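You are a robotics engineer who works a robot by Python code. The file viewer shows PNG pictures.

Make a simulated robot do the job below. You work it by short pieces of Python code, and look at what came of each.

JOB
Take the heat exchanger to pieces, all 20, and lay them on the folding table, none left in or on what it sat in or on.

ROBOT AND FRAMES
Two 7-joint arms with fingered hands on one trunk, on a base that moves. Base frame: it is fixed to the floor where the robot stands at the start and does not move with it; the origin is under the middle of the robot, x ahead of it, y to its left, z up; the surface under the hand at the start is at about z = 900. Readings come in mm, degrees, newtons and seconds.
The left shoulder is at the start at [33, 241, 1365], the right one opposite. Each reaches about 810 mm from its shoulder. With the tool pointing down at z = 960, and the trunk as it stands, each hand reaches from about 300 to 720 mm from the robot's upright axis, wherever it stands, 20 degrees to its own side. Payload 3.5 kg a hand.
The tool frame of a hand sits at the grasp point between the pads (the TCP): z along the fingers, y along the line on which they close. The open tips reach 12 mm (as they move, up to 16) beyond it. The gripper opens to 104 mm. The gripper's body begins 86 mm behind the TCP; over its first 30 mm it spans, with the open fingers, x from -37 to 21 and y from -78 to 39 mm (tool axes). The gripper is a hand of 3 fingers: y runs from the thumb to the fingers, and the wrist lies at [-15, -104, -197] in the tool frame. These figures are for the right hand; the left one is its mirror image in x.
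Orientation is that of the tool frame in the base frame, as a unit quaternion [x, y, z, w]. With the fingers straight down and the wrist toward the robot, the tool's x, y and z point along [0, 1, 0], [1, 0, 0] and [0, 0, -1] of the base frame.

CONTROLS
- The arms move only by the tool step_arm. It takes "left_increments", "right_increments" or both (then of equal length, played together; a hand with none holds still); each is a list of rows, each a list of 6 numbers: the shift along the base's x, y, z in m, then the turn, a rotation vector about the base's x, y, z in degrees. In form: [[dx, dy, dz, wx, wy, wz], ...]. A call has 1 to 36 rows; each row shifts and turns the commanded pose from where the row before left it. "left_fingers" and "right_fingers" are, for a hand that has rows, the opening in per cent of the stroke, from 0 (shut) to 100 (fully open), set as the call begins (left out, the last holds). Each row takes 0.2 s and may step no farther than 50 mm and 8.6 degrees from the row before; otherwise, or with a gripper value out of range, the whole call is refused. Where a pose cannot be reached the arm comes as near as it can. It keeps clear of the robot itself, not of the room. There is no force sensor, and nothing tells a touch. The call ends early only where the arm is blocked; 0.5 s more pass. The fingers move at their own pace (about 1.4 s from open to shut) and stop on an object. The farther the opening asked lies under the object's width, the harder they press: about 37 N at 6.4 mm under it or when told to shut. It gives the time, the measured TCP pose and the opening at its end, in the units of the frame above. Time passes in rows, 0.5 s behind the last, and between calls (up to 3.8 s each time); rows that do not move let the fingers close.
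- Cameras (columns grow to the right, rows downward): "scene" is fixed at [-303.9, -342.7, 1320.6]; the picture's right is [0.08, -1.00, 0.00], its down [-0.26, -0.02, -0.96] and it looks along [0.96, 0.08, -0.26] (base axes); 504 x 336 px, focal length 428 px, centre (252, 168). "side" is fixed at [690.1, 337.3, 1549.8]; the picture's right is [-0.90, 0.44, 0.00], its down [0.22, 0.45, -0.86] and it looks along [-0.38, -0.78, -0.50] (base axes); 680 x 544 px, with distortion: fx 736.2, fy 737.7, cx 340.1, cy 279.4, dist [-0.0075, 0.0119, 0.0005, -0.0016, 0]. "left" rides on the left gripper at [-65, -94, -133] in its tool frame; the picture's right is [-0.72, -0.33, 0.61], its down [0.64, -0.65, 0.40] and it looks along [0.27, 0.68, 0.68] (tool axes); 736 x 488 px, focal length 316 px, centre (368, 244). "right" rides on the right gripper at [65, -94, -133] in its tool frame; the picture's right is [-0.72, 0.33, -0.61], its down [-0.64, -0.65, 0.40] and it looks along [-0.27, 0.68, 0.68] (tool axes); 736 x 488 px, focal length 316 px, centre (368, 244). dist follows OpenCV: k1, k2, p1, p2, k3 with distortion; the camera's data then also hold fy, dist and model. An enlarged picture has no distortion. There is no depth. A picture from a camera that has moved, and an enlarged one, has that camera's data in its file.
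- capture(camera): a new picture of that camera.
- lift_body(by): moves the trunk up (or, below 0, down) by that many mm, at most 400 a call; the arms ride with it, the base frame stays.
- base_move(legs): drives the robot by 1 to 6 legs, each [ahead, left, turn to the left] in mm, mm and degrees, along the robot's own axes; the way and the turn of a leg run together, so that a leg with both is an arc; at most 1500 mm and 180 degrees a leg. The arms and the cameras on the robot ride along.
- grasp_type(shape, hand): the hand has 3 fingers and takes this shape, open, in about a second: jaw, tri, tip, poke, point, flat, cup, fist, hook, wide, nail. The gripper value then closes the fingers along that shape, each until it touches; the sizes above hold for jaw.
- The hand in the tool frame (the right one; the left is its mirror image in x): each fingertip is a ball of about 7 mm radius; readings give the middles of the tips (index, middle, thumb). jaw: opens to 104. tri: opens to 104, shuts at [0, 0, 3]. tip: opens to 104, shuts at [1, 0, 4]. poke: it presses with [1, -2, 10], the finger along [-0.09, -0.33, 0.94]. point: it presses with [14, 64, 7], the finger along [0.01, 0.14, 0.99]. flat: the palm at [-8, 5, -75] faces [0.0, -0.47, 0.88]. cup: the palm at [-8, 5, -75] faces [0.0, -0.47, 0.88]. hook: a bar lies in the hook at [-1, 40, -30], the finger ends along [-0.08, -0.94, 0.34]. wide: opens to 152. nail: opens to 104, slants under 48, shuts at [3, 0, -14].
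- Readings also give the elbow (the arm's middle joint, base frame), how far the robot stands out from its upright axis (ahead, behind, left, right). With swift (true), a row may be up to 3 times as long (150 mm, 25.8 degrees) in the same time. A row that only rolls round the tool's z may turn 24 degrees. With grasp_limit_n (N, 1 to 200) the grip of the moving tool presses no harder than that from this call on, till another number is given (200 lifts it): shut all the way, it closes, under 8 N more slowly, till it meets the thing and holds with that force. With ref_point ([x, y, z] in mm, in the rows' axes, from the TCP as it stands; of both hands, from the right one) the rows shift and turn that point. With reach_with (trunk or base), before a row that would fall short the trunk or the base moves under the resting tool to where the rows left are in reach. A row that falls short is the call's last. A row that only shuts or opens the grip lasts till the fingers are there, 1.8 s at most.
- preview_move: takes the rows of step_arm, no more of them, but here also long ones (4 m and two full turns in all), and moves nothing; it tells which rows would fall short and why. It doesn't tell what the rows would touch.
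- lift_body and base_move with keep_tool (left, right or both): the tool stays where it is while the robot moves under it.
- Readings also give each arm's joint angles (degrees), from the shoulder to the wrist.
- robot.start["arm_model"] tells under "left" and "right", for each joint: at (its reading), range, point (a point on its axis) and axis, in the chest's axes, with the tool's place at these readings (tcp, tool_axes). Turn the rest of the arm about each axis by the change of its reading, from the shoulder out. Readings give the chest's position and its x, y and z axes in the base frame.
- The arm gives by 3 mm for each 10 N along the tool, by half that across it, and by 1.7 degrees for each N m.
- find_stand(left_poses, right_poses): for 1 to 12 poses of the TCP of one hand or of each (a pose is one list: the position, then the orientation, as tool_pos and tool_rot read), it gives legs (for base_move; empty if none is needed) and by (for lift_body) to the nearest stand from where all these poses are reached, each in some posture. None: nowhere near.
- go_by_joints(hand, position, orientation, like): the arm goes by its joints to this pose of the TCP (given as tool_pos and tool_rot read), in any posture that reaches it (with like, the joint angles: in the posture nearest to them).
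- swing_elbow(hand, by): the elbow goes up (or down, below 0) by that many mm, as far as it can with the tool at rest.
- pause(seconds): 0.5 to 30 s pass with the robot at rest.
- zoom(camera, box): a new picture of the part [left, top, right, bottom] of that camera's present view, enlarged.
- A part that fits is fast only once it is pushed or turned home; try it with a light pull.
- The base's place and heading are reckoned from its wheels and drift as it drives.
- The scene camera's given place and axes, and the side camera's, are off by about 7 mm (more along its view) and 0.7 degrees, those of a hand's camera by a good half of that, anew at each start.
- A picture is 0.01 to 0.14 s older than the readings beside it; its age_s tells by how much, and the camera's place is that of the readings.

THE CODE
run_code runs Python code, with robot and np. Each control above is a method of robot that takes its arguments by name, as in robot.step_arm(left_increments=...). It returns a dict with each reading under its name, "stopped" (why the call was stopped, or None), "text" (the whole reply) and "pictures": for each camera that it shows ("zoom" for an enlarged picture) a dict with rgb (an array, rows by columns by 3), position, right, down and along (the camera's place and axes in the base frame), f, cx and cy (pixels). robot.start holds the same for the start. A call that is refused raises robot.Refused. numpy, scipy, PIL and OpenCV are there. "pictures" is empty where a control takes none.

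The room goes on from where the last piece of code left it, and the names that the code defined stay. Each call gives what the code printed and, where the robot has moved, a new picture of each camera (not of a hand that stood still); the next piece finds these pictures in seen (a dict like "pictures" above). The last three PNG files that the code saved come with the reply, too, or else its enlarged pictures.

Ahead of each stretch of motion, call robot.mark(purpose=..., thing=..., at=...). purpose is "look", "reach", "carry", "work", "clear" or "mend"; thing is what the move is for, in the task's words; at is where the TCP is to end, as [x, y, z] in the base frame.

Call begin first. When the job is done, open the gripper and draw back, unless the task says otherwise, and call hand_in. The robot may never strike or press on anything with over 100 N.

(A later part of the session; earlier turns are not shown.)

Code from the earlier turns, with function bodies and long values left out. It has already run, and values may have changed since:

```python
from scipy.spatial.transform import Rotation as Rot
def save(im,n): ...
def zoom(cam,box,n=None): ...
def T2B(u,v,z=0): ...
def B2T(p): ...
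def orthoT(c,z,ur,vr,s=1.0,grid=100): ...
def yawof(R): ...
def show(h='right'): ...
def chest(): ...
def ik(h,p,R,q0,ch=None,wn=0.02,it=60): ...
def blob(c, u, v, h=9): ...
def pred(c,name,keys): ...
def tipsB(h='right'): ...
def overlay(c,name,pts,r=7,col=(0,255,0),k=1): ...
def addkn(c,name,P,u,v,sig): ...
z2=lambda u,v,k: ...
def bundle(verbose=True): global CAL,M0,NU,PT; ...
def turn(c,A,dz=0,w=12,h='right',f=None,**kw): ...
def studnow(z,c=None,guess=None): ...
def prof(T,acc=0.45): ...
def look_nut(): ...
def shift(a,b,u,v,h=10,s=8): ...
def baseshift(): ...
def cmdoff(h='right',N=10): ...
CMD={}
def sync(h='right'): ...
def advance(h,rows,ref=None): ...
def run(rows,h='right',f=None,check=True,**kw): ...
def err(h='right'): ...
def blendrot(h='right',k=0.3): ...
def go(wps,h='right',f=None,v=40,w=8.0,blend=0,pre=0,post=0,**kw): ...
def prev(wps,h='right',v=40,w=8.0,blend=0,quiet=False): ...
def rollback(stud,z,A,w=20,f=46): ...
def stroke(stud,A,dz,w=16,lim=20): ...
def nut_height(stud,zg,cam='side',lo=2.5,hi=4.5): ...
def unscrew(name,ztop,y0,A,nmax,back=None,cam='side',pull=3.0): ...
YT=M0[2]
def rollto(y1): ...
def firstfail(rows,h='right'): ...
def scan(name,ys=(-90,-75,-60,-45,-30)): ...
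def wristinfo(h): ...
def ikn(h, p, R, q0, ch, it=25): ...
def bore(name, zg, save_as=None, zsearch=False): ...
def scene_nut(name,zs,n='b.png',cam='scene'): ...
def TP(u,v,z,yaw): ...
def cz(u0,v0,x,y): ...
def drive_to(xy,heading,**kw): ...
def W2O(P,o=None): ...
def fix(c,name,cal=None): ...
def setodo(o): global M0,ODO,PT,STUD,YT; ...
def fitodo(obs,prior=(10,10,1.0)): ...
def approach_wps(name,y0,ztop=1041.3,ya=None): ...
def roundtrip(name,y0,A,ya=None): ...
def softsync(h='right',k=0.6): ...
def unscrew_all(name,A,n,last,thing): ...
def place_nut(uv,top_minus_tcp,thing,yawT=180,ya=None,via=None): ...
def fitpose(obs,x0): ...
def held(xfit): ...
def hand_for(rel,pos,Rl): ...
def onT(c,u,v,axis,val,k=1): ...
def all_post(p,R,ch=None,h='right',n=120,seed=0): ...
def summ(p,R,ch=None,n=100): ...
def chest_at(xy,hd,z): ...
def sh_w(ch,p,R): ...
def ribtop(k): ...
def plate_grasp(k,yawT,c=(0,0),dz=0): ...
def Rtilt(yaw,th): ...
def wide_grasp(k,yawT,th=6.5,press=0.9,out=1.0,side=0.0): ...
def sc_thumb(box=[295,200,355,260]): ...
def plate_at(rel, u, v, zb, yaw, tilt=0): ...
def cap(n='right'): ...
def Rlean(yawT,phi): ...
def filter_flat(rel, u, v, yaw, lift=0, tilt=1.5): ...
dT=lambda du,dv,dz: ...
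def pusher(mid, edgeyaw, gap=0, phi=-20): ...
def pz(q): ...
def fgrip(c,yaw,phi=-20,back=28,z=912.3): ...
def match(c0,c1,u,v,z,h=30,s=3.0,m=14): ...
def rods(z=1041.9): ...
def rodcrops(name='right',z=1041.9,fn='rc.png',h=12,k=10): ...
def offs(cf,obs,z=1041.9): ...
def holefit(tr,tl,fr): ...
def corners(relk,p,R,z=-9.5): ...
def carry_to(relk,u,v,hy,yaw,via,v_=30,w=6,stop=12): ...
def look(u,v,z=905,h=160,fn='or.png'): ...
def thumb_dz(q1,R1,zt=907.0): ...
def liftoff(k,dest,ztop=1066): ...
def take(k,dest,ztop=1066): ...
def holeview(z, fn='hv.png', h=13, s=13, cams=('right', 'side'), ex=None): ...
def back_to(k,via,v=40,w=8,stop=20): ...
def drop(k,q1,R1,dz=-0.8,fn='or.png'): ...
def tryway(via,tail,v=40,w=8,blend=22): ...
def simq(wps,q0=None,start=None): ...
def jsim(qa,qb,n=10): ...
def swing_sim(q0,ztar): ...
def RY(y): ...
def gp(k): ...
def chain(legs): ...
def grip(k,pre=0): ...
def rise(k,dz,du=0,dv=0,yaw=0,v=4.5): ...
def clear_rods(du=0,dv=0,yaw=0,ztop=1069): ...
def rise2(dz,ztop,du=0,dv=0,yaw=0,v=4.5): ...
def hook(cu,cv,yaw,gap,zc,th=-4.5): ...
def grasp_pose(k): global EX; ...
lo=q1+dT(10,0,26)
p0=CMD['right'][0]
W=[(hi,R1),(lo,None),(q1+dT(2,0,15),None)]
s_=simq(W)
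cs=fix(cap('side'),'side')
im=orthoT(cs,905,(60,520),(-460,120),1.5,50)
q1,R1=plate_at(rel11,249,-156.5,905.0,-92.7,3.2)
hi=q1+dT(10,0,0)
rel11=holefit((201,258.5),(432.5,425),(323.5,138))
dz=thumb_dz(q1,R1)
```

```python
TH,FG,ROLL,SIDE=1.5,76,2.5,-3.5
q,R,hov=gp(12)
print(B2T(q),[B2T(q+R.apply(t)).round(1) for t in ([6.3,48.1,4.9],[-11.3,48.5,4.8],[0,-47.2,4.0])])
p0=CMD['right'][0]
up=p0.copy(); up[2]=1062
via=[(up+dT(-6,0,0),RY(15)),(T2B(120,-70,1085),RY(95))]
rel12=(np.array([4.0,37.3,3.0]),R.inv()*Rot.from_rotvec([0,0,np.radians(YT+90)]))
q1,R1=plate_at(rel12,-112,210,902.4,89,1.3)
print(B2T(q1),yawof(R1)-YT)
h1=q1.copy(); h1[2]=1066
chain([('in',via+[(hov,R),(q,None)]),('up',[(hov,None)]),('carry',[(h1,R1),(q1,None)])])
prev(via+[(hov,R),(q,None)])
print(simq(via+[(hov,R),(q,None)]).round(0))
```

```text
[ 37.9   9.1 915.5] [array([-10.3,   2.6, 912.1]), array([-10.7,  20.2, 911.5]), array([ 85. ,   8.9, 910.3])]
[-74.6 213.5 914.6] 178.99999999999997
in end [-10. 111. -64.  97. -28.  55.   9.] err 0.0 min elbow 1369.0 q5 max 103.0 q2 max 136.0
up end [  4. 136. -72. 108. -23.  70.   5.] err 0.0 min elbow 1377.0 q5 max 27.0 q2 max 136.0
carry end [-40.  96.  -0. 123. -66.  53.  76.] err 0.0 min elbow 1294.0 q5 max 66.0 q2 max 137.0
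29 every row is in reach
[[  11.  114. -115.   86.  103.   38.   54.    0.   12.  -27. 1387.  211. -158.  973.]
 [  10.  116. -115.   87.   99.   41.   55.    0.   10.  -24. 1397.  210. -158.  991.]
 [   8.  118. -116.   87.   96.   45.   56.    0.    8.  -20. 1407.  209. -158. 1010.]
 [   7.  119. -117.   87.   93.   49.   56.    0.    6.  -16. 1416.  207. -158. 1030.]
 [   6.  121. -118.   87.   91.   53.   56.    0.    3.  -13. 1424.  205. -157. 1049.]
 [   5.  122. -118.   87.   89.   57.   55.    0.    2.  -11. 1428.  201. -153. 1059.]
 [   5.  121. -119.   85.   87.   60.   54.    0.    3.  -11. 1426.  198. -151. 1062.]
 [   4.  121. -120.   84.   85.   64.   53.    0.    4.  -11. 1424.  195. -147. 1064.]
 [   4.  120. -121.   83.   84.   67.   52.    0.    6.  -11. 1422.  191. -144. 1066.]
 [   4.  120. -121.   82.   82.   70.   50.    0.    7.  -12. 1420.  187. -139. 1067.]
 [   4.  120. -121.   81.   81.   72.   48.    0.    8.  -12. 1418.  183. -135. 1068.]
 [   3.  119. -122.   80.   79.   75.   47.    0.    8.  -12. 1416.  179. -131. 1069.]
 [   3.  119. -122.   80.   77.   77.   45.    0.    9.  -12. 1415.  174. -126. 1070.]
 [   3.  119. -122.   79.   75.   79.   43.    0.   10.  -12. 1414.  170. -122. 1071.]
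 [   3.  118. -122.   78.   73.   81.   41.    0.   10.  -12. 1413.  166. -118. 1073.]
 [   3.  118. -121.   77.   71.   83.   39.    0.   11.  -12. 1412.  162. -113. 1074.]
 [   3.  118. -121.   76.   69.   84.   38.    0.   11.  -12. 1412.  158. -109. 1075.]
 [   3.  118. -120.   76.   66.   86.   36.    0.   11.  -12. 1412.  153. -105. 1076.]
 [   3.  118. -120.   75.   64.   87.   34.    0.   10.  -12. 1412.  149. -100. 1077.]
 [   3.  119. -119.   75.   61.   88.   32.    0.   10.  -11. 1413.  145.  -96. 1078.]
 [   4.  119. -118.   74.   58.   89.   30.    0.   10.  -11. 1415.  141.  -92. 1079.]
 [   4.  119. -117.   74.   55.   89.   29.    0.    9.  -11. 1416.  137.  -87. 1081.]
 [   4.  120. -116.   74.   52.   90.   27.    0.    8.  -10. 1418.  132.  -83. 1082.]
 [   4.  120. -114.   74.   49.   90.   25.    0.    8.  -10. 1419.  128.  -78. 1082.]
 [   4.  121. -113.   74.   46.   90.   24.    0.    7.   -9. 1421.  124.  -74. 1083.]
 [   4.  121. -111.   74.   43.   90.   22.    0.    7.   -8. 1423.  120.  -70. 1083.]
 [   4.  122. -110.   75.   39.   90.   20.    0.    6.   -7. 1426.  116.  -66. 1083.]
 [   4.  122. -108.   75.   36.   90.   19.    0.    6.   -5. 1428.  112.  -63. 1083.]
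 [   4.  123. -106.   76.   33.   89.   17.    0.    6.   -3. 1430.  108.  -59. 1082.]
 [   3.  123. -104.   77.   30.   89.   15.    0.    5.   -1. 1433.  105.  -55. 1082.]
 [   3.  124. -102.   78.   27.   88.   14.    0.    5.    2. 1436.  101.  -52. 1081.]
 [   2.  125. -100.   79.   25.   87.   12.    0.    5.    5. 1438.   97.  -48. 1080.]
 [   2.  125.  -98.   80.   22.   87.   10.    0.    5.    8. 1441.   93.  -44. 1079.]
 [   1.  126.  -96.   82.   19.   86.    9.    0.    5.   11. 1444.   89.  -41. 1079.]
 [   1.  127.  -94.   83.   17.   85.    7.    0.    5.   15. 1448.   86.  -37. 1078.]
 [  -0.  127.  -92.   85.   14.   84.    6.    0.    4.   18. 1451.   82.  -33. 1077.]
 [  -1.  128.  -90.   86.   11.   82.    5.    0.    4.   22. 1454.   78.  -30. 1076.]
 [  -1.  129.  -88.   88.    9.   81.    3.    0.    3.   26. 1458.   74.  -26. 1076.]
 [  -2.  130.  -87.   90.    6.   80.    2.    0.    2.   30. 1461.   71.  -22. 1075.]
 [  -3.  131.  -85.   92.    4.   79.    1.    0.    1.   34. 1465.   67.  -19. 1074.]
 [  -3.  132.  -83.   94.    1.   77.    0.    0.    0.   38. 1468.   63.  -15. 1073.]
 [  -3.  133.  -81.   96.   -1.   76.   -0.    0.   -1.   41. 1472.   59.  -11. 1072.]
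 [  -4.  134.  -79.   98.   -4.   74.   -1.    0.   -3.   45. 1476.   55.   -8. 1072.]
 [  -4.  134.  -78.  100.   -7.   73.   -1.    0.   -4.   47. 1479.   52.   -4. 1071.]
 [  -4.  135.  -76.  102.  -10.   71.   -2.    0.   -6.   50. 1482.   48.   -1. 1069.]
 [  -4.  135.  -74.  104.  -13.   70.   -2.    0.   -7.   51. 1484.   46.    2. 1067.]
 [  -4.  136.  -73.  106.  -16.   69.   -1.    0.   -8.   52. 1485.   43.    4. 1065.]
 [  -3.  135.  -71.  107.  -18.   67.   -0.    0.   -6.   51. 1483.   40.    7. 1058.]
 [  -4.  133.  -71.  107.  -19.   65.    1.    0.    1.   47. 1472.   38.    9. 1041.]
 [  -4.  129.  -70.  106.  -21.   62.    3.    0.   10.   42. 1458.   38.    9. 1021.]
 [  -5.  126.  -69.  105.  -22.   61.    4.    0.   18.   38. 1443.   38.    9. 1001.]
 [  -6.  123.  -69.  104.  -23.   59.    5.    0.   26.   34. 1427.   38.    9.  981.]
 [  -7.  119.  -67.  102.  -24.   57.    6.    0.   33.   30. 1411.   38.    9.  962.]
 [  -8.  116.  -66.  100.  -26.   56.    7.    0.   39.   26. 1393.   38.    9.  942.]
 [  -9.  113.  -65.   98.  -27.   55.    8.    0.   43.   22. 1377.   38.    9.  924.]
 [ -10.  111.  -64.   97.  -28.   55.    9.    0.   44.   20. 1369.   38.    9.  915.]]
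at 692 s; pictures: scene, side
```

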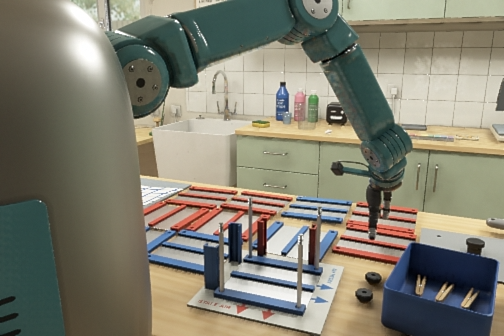

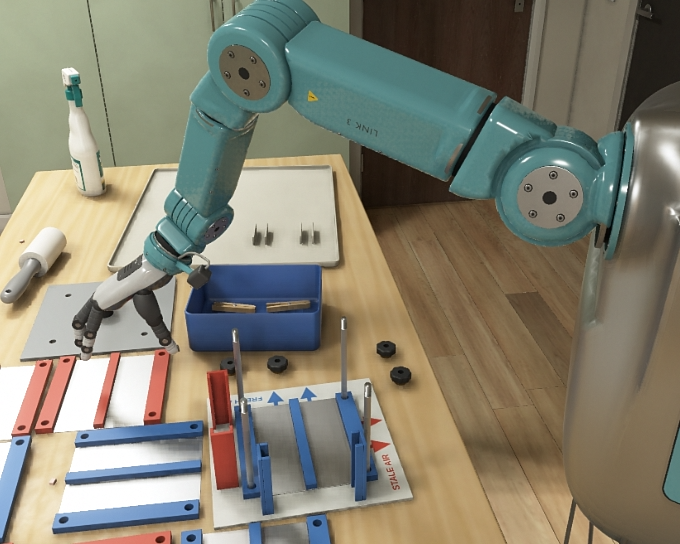

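```python
back_to(12,via)
cr=fix(cap('right'),'right'); save(orthoT(cr,914.1,(-110,120),(-110,120),3.5,20),'or.png')
holeview(914.1,cams=('right','side'))
```

```text
right t 698.5 p [ 451.6 -333.4  934.8] T [ 39.1   9.1 934.8] yaw 163.3 z [ -2.3  -1.5 -57.2] open 96.9 tips [[6.5, 57.1, 3.2], [-11.2, 56.7, 3.9], [-0.2, -58.0, 1.8]] q [-20.9, 117.5, -60.5, 99.3, -16.2, 53.9, -0.5] elb [471.7, -294.6, 1391.6]
cmd [ 37.9   9.1 935.5]
at 699 s; pictures: scene, right, side, or.png, hv.png
```

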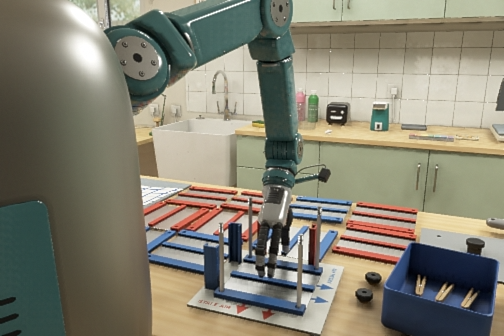

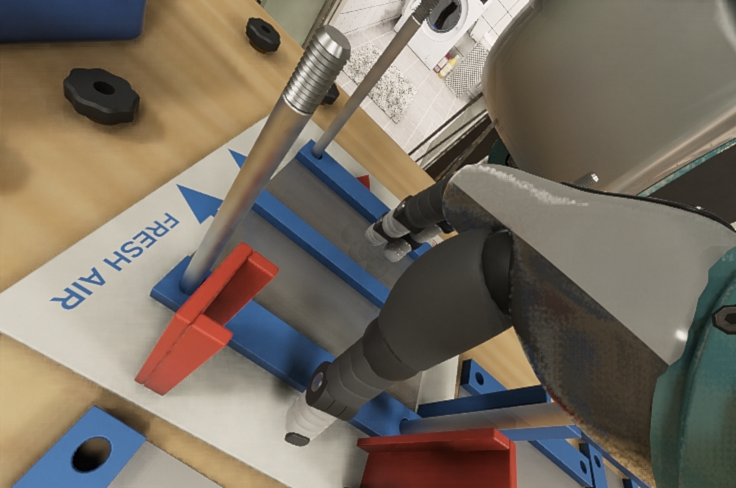

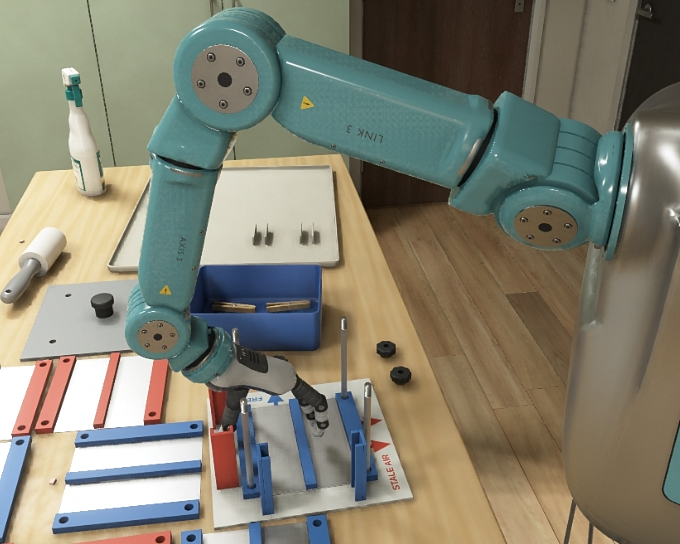

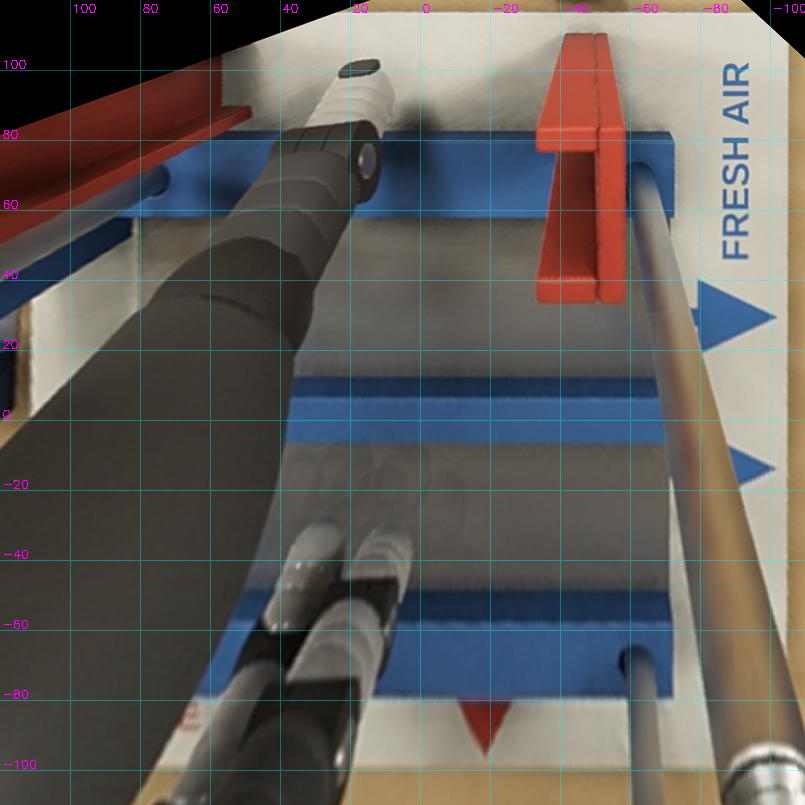

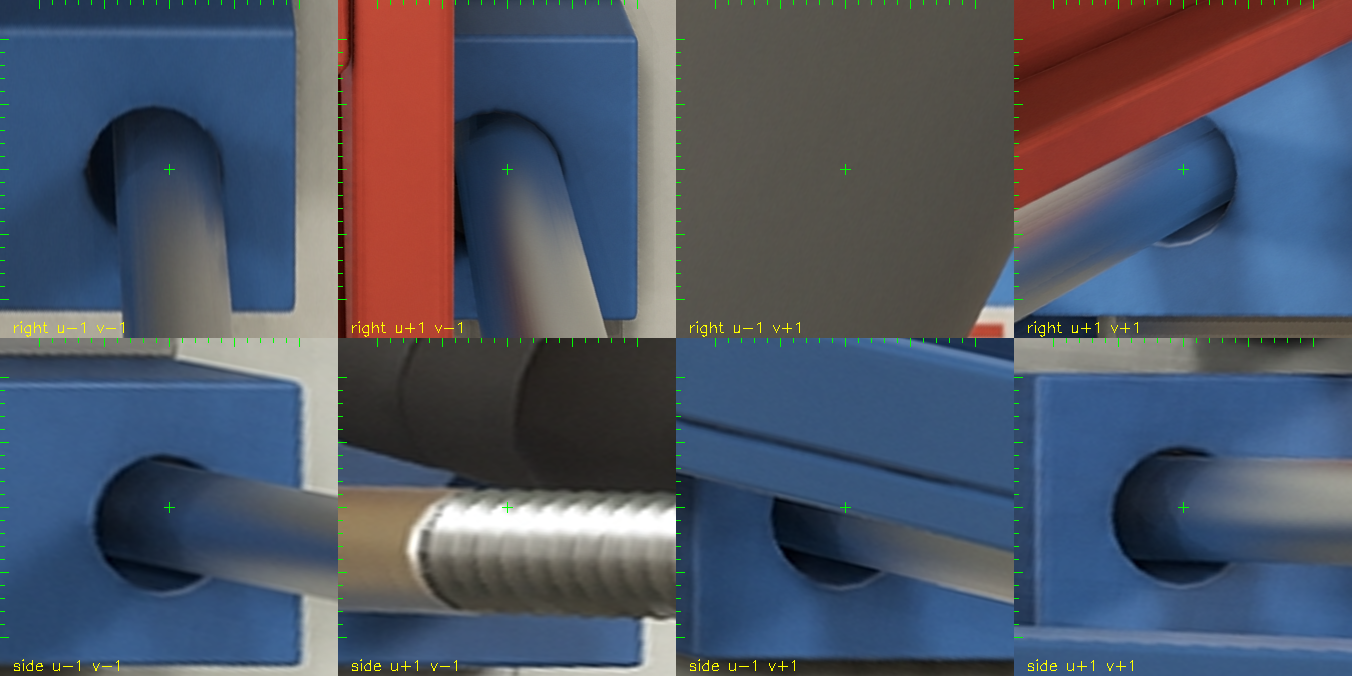

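```python
q,R=grip(12)
zoom('right',[270,200,450,440],'zr.png'); zoom('side',[200,370,380,500],'zs.png'); zoom('scene',[215,220,335,320],'zc.png')
```

```text
right t 700.9 p [ 451.  -332.3  917.2] T [ 38.3  10.  917.2] yaw 163.2 z [ -2.   -1.8 -57.2] open 88.4 tips [[6.6, 47.0, 5.6], [-11.5, 47.8, 3.4], [0.0, -48.0, 5.0]] q [-22.7, 114.3, -58.2, 97.5, -17.8, 52.7, 1.0] elb [473.9, -303.4, 1371.7]
[array([ -8.9,   3.6, 913. ]), array([ -9.5,  21.8, 914.5]), array([ 86.1,   9.4, 911. ])] bottom 904.6000000000001 cmd [ 37.9   9.1 915.5]
at 701 s; pictures: scene, right, side, zr.png, zs.png, zc.png
```

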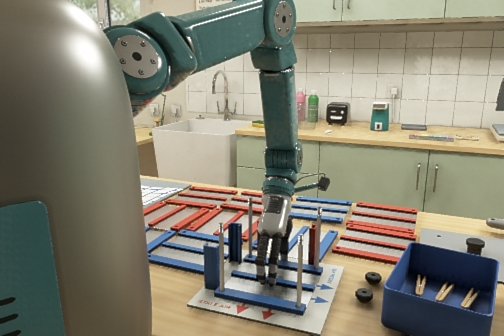

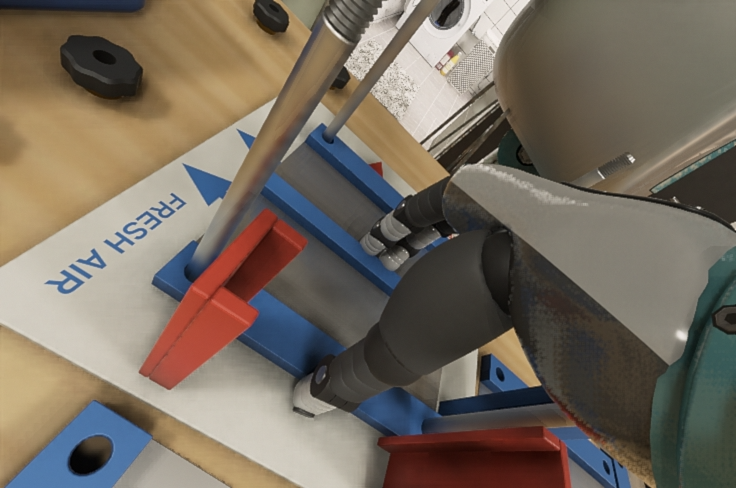

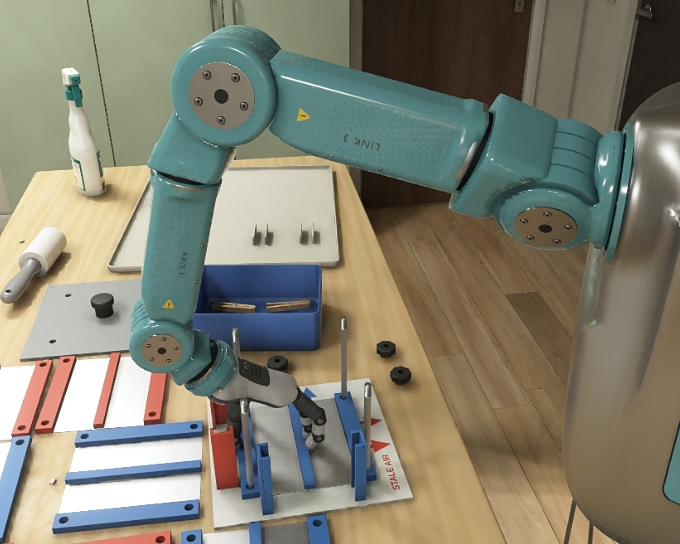

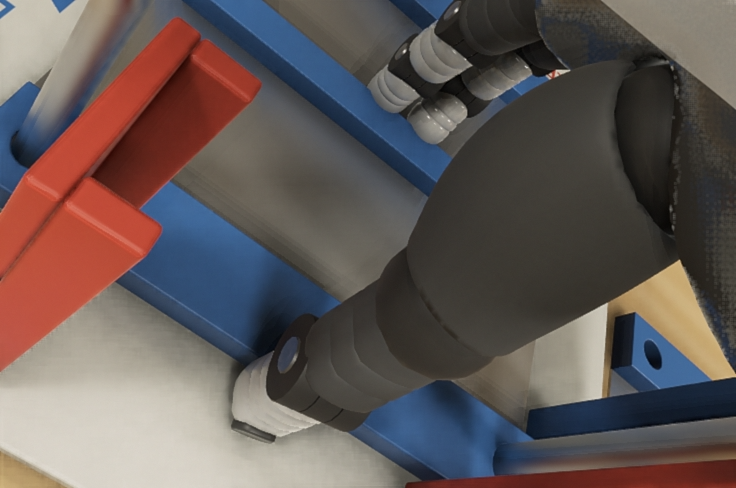

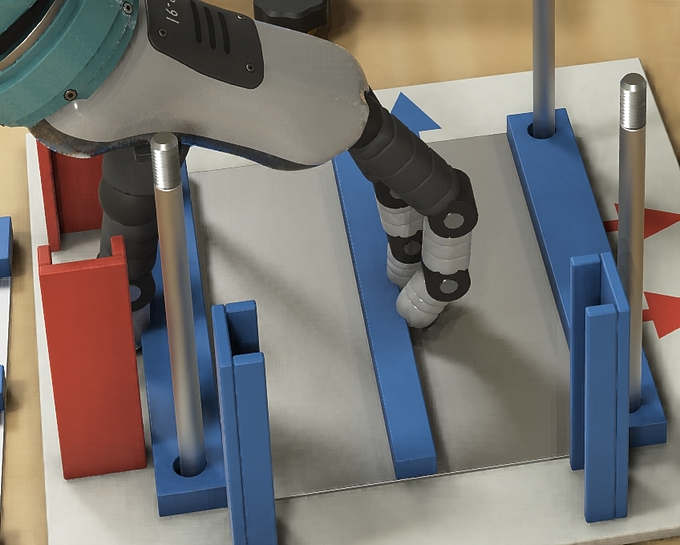

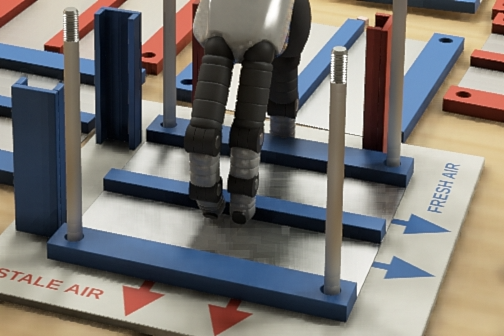

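```python
robot.mark(purpose='carry',thing='plate 12',at=[float(x) for x in q1])
zt=rise2(14,ribtop(12)-1.3,du=0,dv=-0.8)
zoom('side',[200,370,380,500],'zs.png')
```

```text
right t 702.6 p [ 450.5 -333.8  930.1] T [ 38.2   8.4 930.1] yaw 163.3 z [ -2.   -1.7 -57.2] open 88.5 tips [[6.6, 47.0, 5.6], [-11.5, 48.0, 3.9], [0.8, -47.1, 4.5]] q [-21.1, 116.6, -60.2, 99.0, -16.6, 53.4, -0.2] elb [472.8, -297.9, 1386.4]
cmd [ 37.9   8.3 929.5]
at 703 s; pictures: scene, right, side, hv.png, zr.png, zs.png
```

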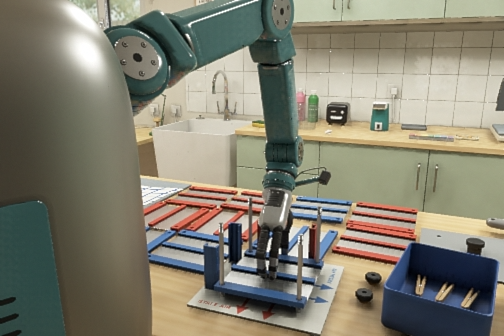

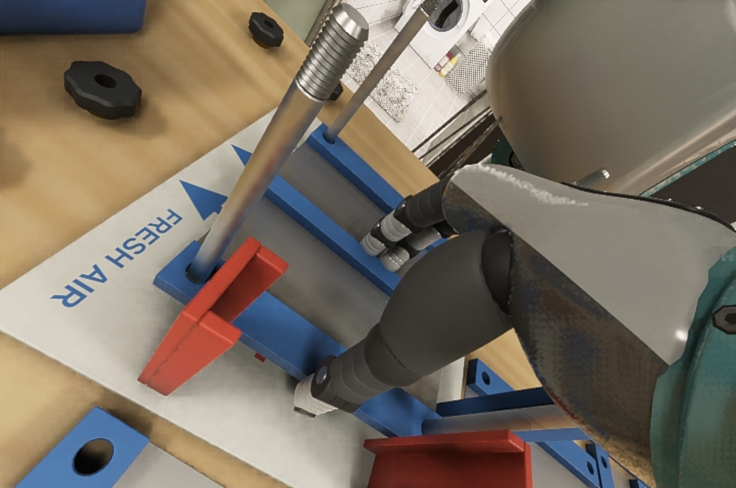

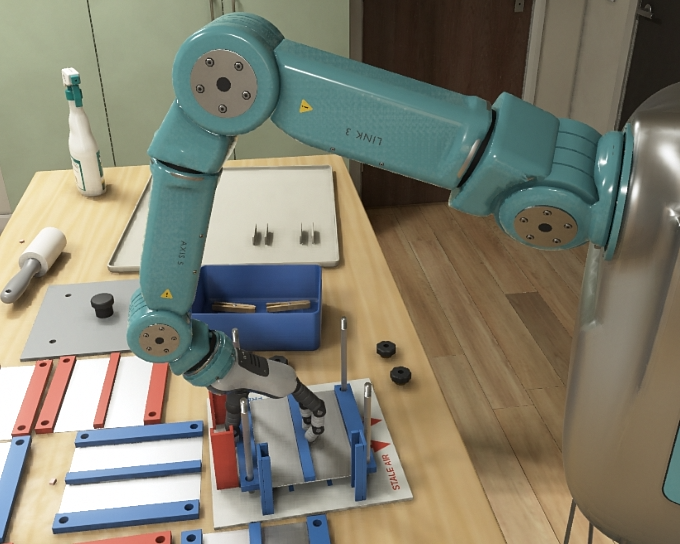

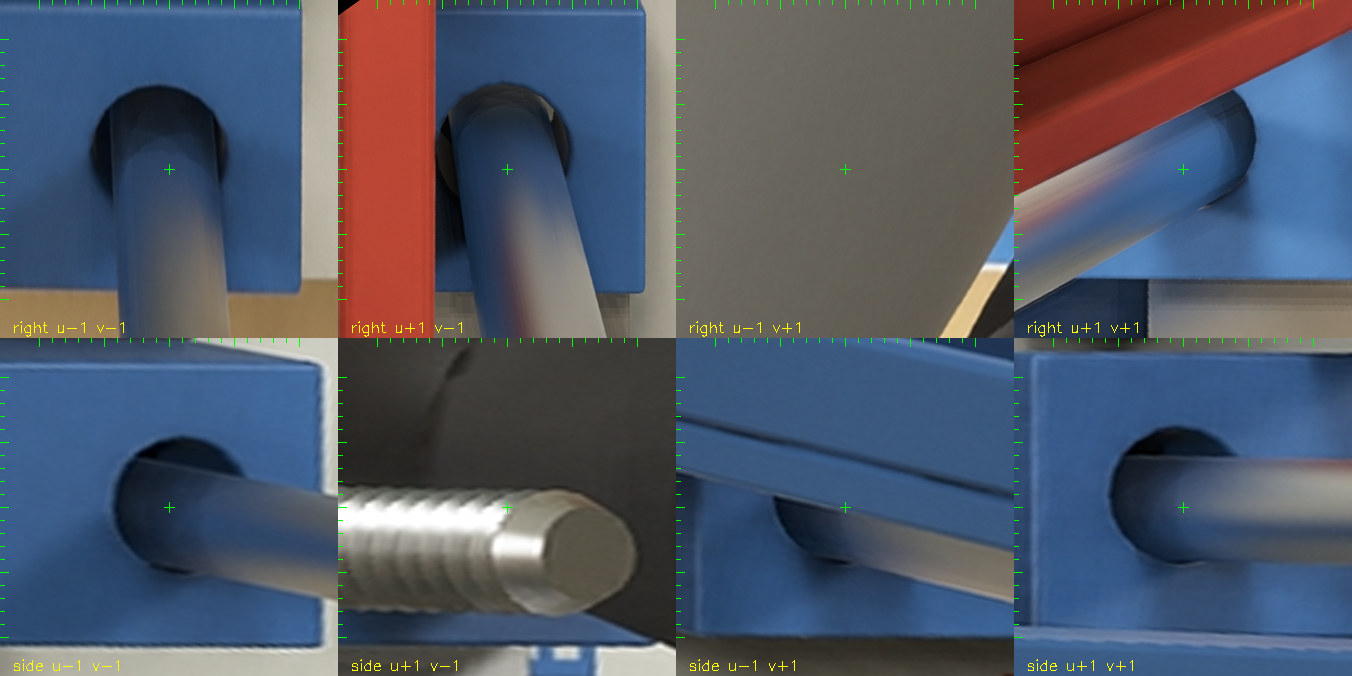

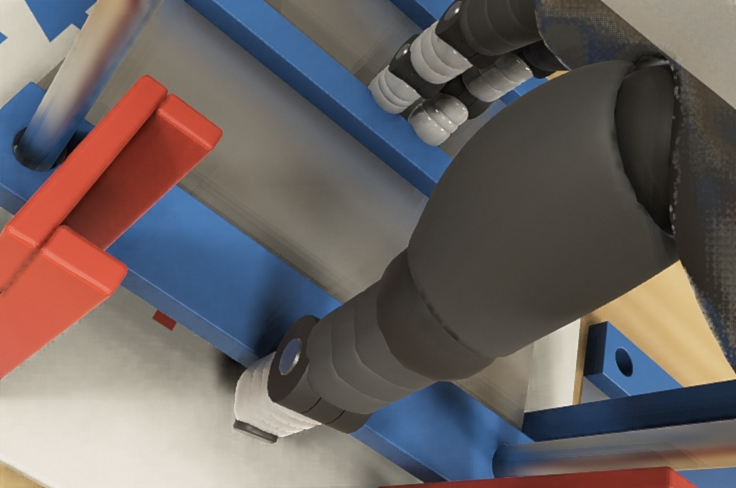

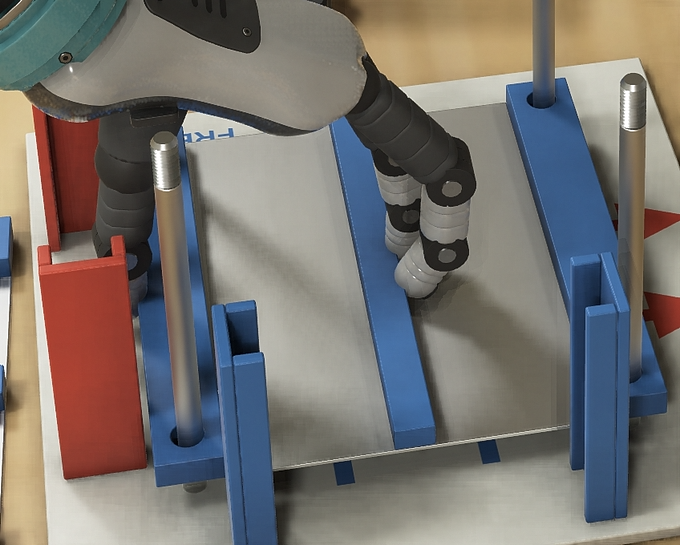

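```python
ref12=cap('right')['rgb'].copy()
zt=rise2(50,zt,du=-1.2,dv=0.0,v=5)
zoom('side',[200,330,380,460],'zs.png')
```

```text
right t 705.4 p [ 449.4 -333.3  980.8] T [ 37.    8.6 980.8] yaw 163.3 z [ -2.   -1.7 -57.2] open 88.4 tips [[6.6, 47.0, 5.6], [-11.5, 48.0, 3.9], [-0.1, -48.4, 4.7]] q [-17.1, 125.5, -65.7, 104.1, -12.5, 56.5, -4.3] elb [466.8, -278.0, 1428.8]
cmd [ 36.7   8.3 979.5]
at 705 s; pictures: scene, right, side, hv.png, zr.png, zs.png
```

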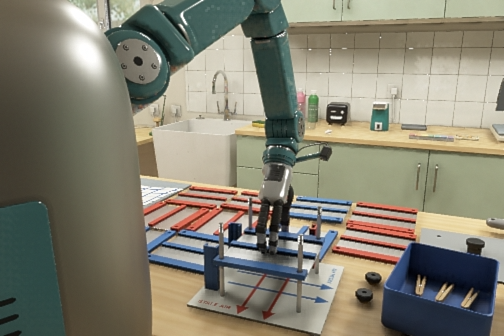

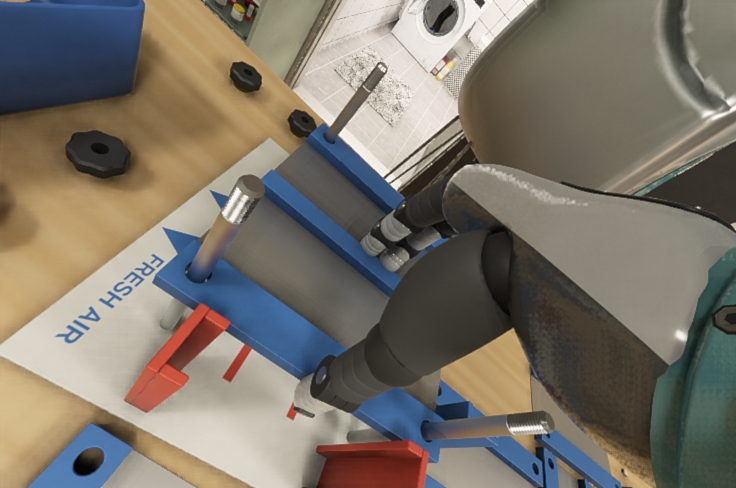

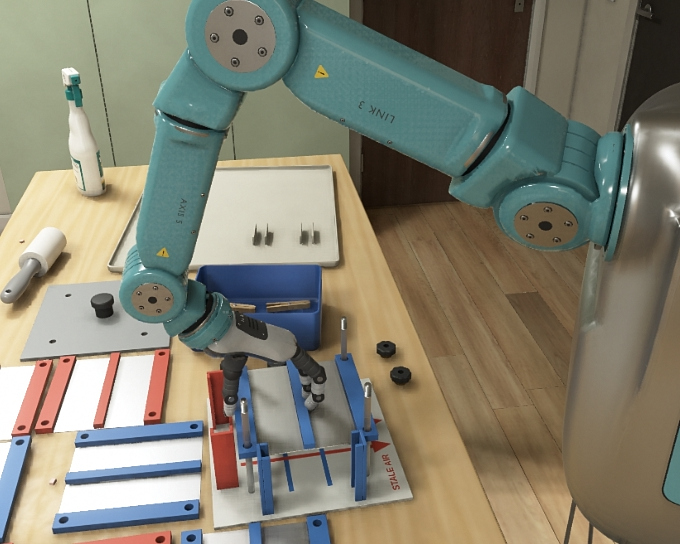

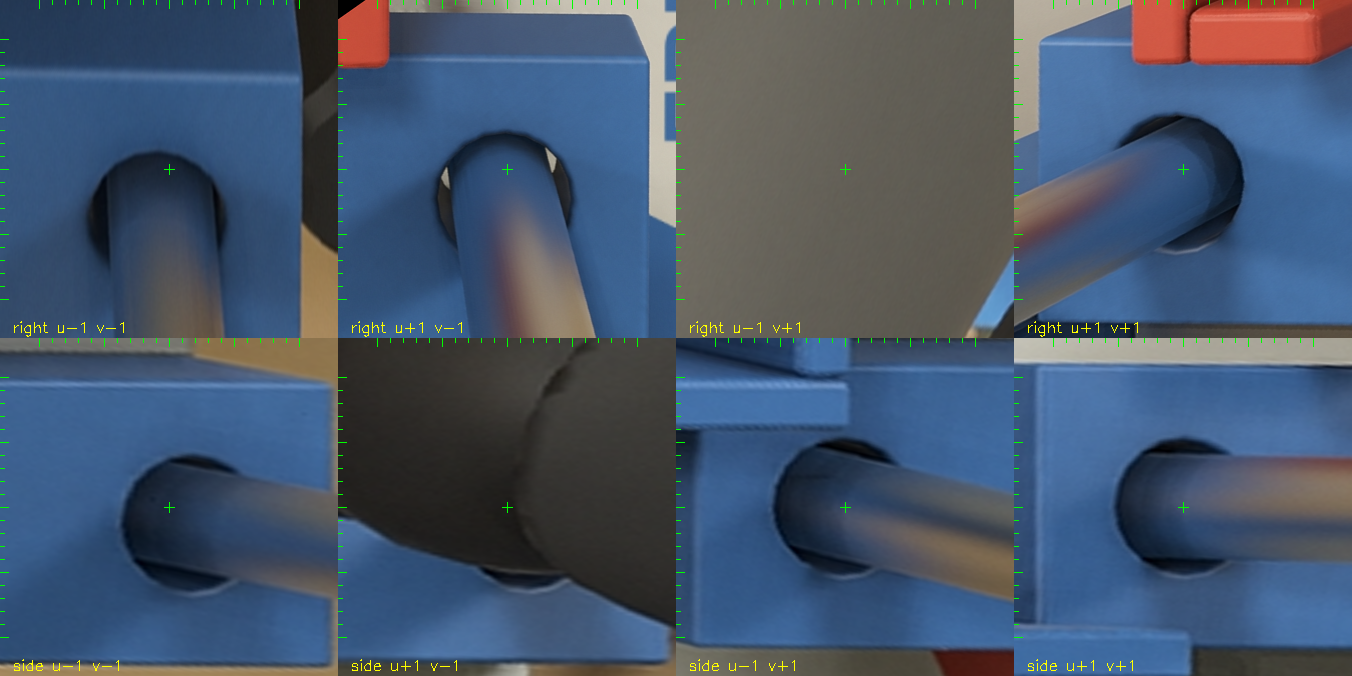

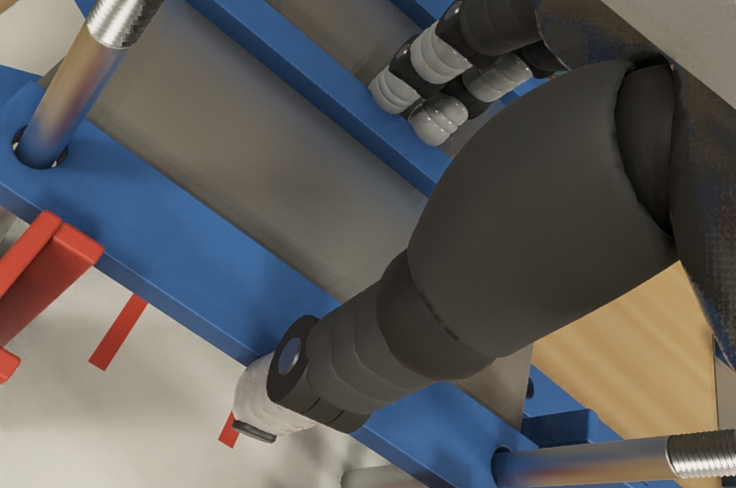

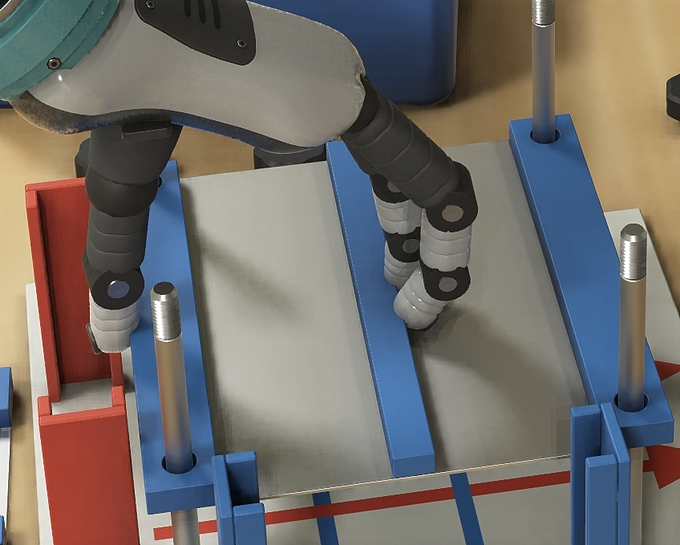

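```python
zt=rise2(40,zt+1.3,du=0.1,dv=0.0,v=5)
```

```text
right t 707.7 p [ 450.9 -333.9 1020. ] T [  38.6    8.5 1020. ] yaw 163.3 z [ -2.   -1.7 -57.2] open 88.2 tips [[6.6, 47.0, 5.6], [-11.0, 47.8, 4.3], [-0.1, -48.4, 4.7]] q [-13.6, 131.8, -68.9, 106.4, -11.4, 60.6, -6.0] elb [449.7, -266.6, 1461.0]
cmd [  36.8    8.3 1019.5]
at 708 s; pictures: scene, right, side, hv.png, zr.png
```

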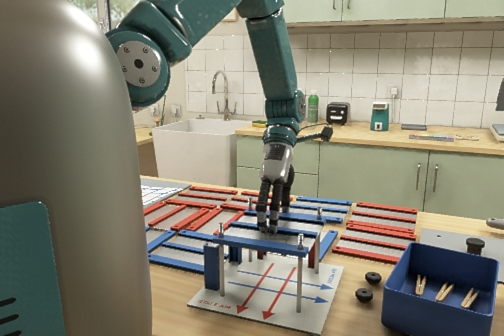

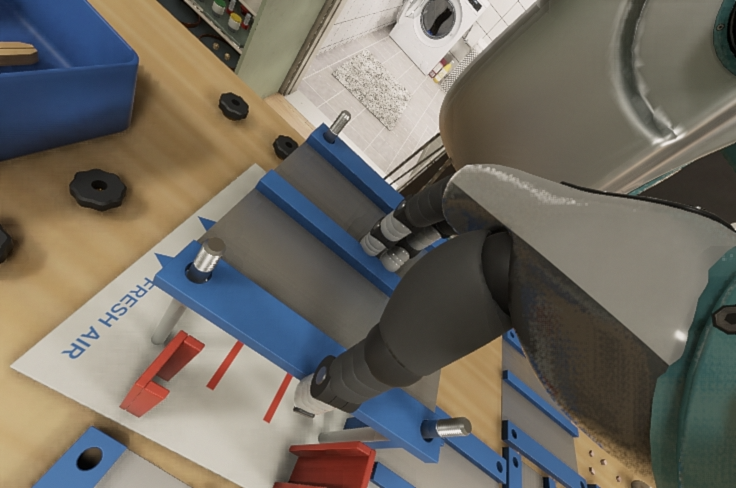

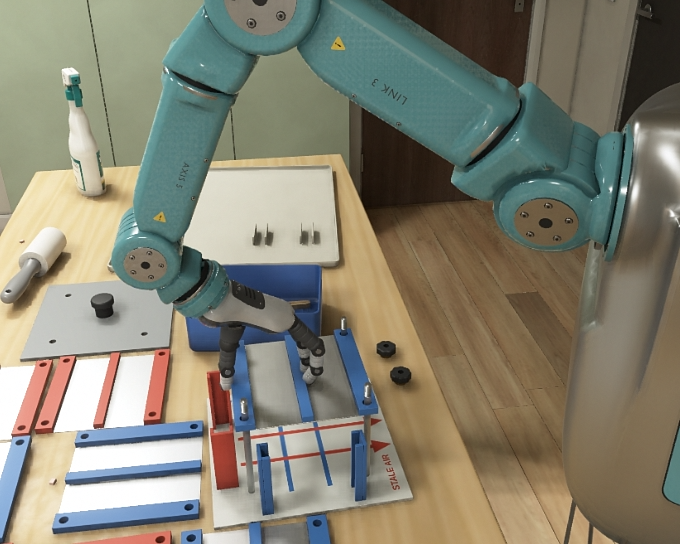

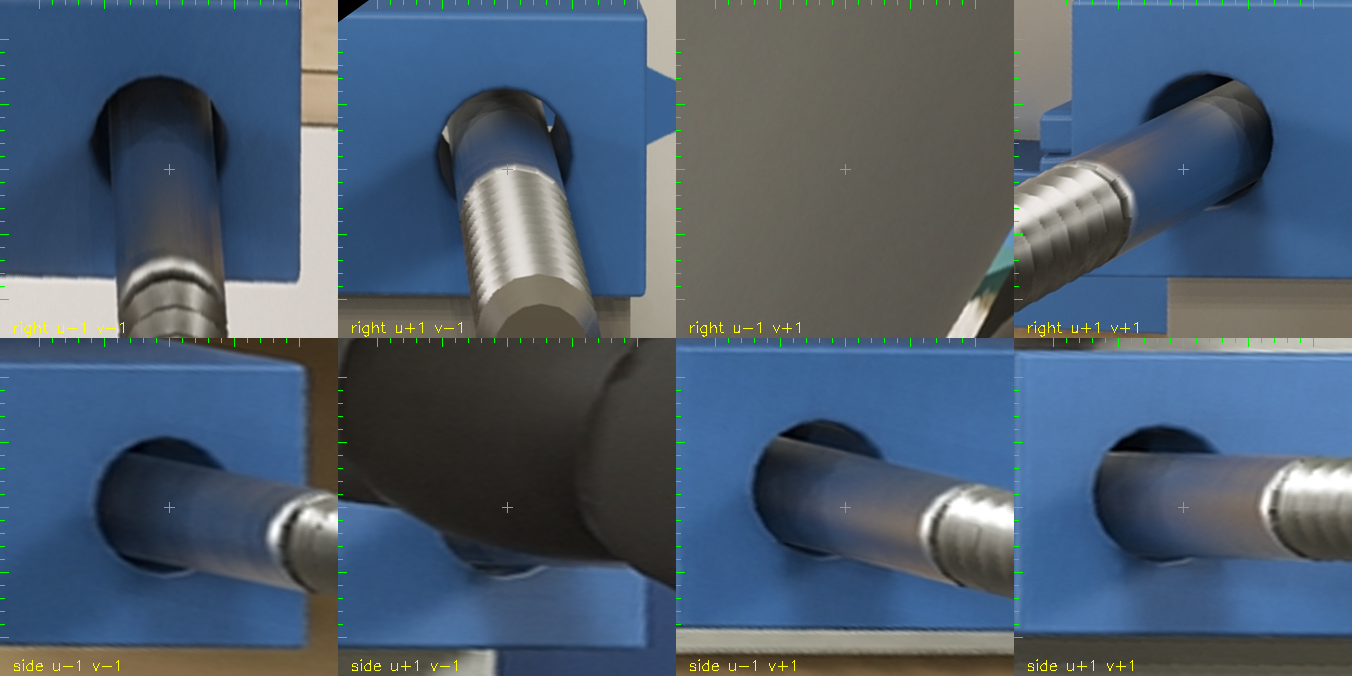

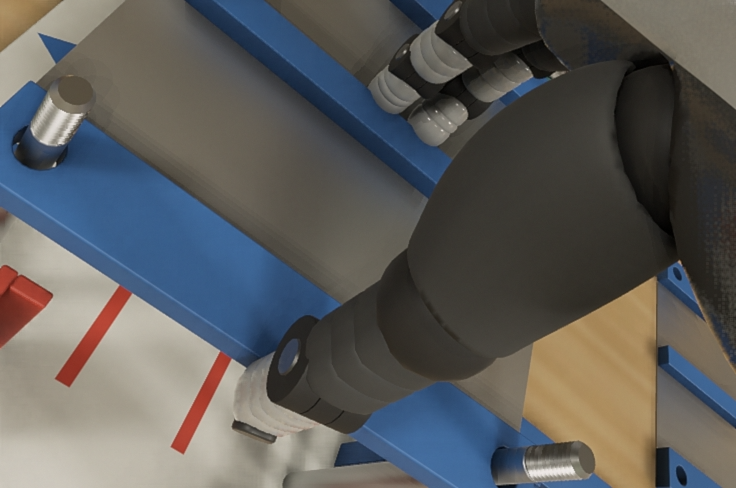

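```python
clear_rods(du=-0.6,dv=0,ztop=1066)
zoom('right',[160,240,240,300],'a.png'); zoom('right',[390,400,470,460],'b.png'); zoom('right',[290,110,370,170],'c.png')
```

```text
right t 710.5 p [ 450.1 -332.2 1067.5] T [  37.4    9.9 1067.5] yaw 163.3 z [ -2.   -1.7 -57.2] open 86.6 tips [[6.3, 46.1, 4.8], [-11.2, 47.2, 3.9], [-0.2, -48.8, 3.5]] q [-10.0, 139.0, -71.7, 108.2, -10.7, 66.3, -7.5] elb [431.5, -253.3, 1492.1]
at 711 s; pictures: scene, right, side, a.png, b.png, c.png
```

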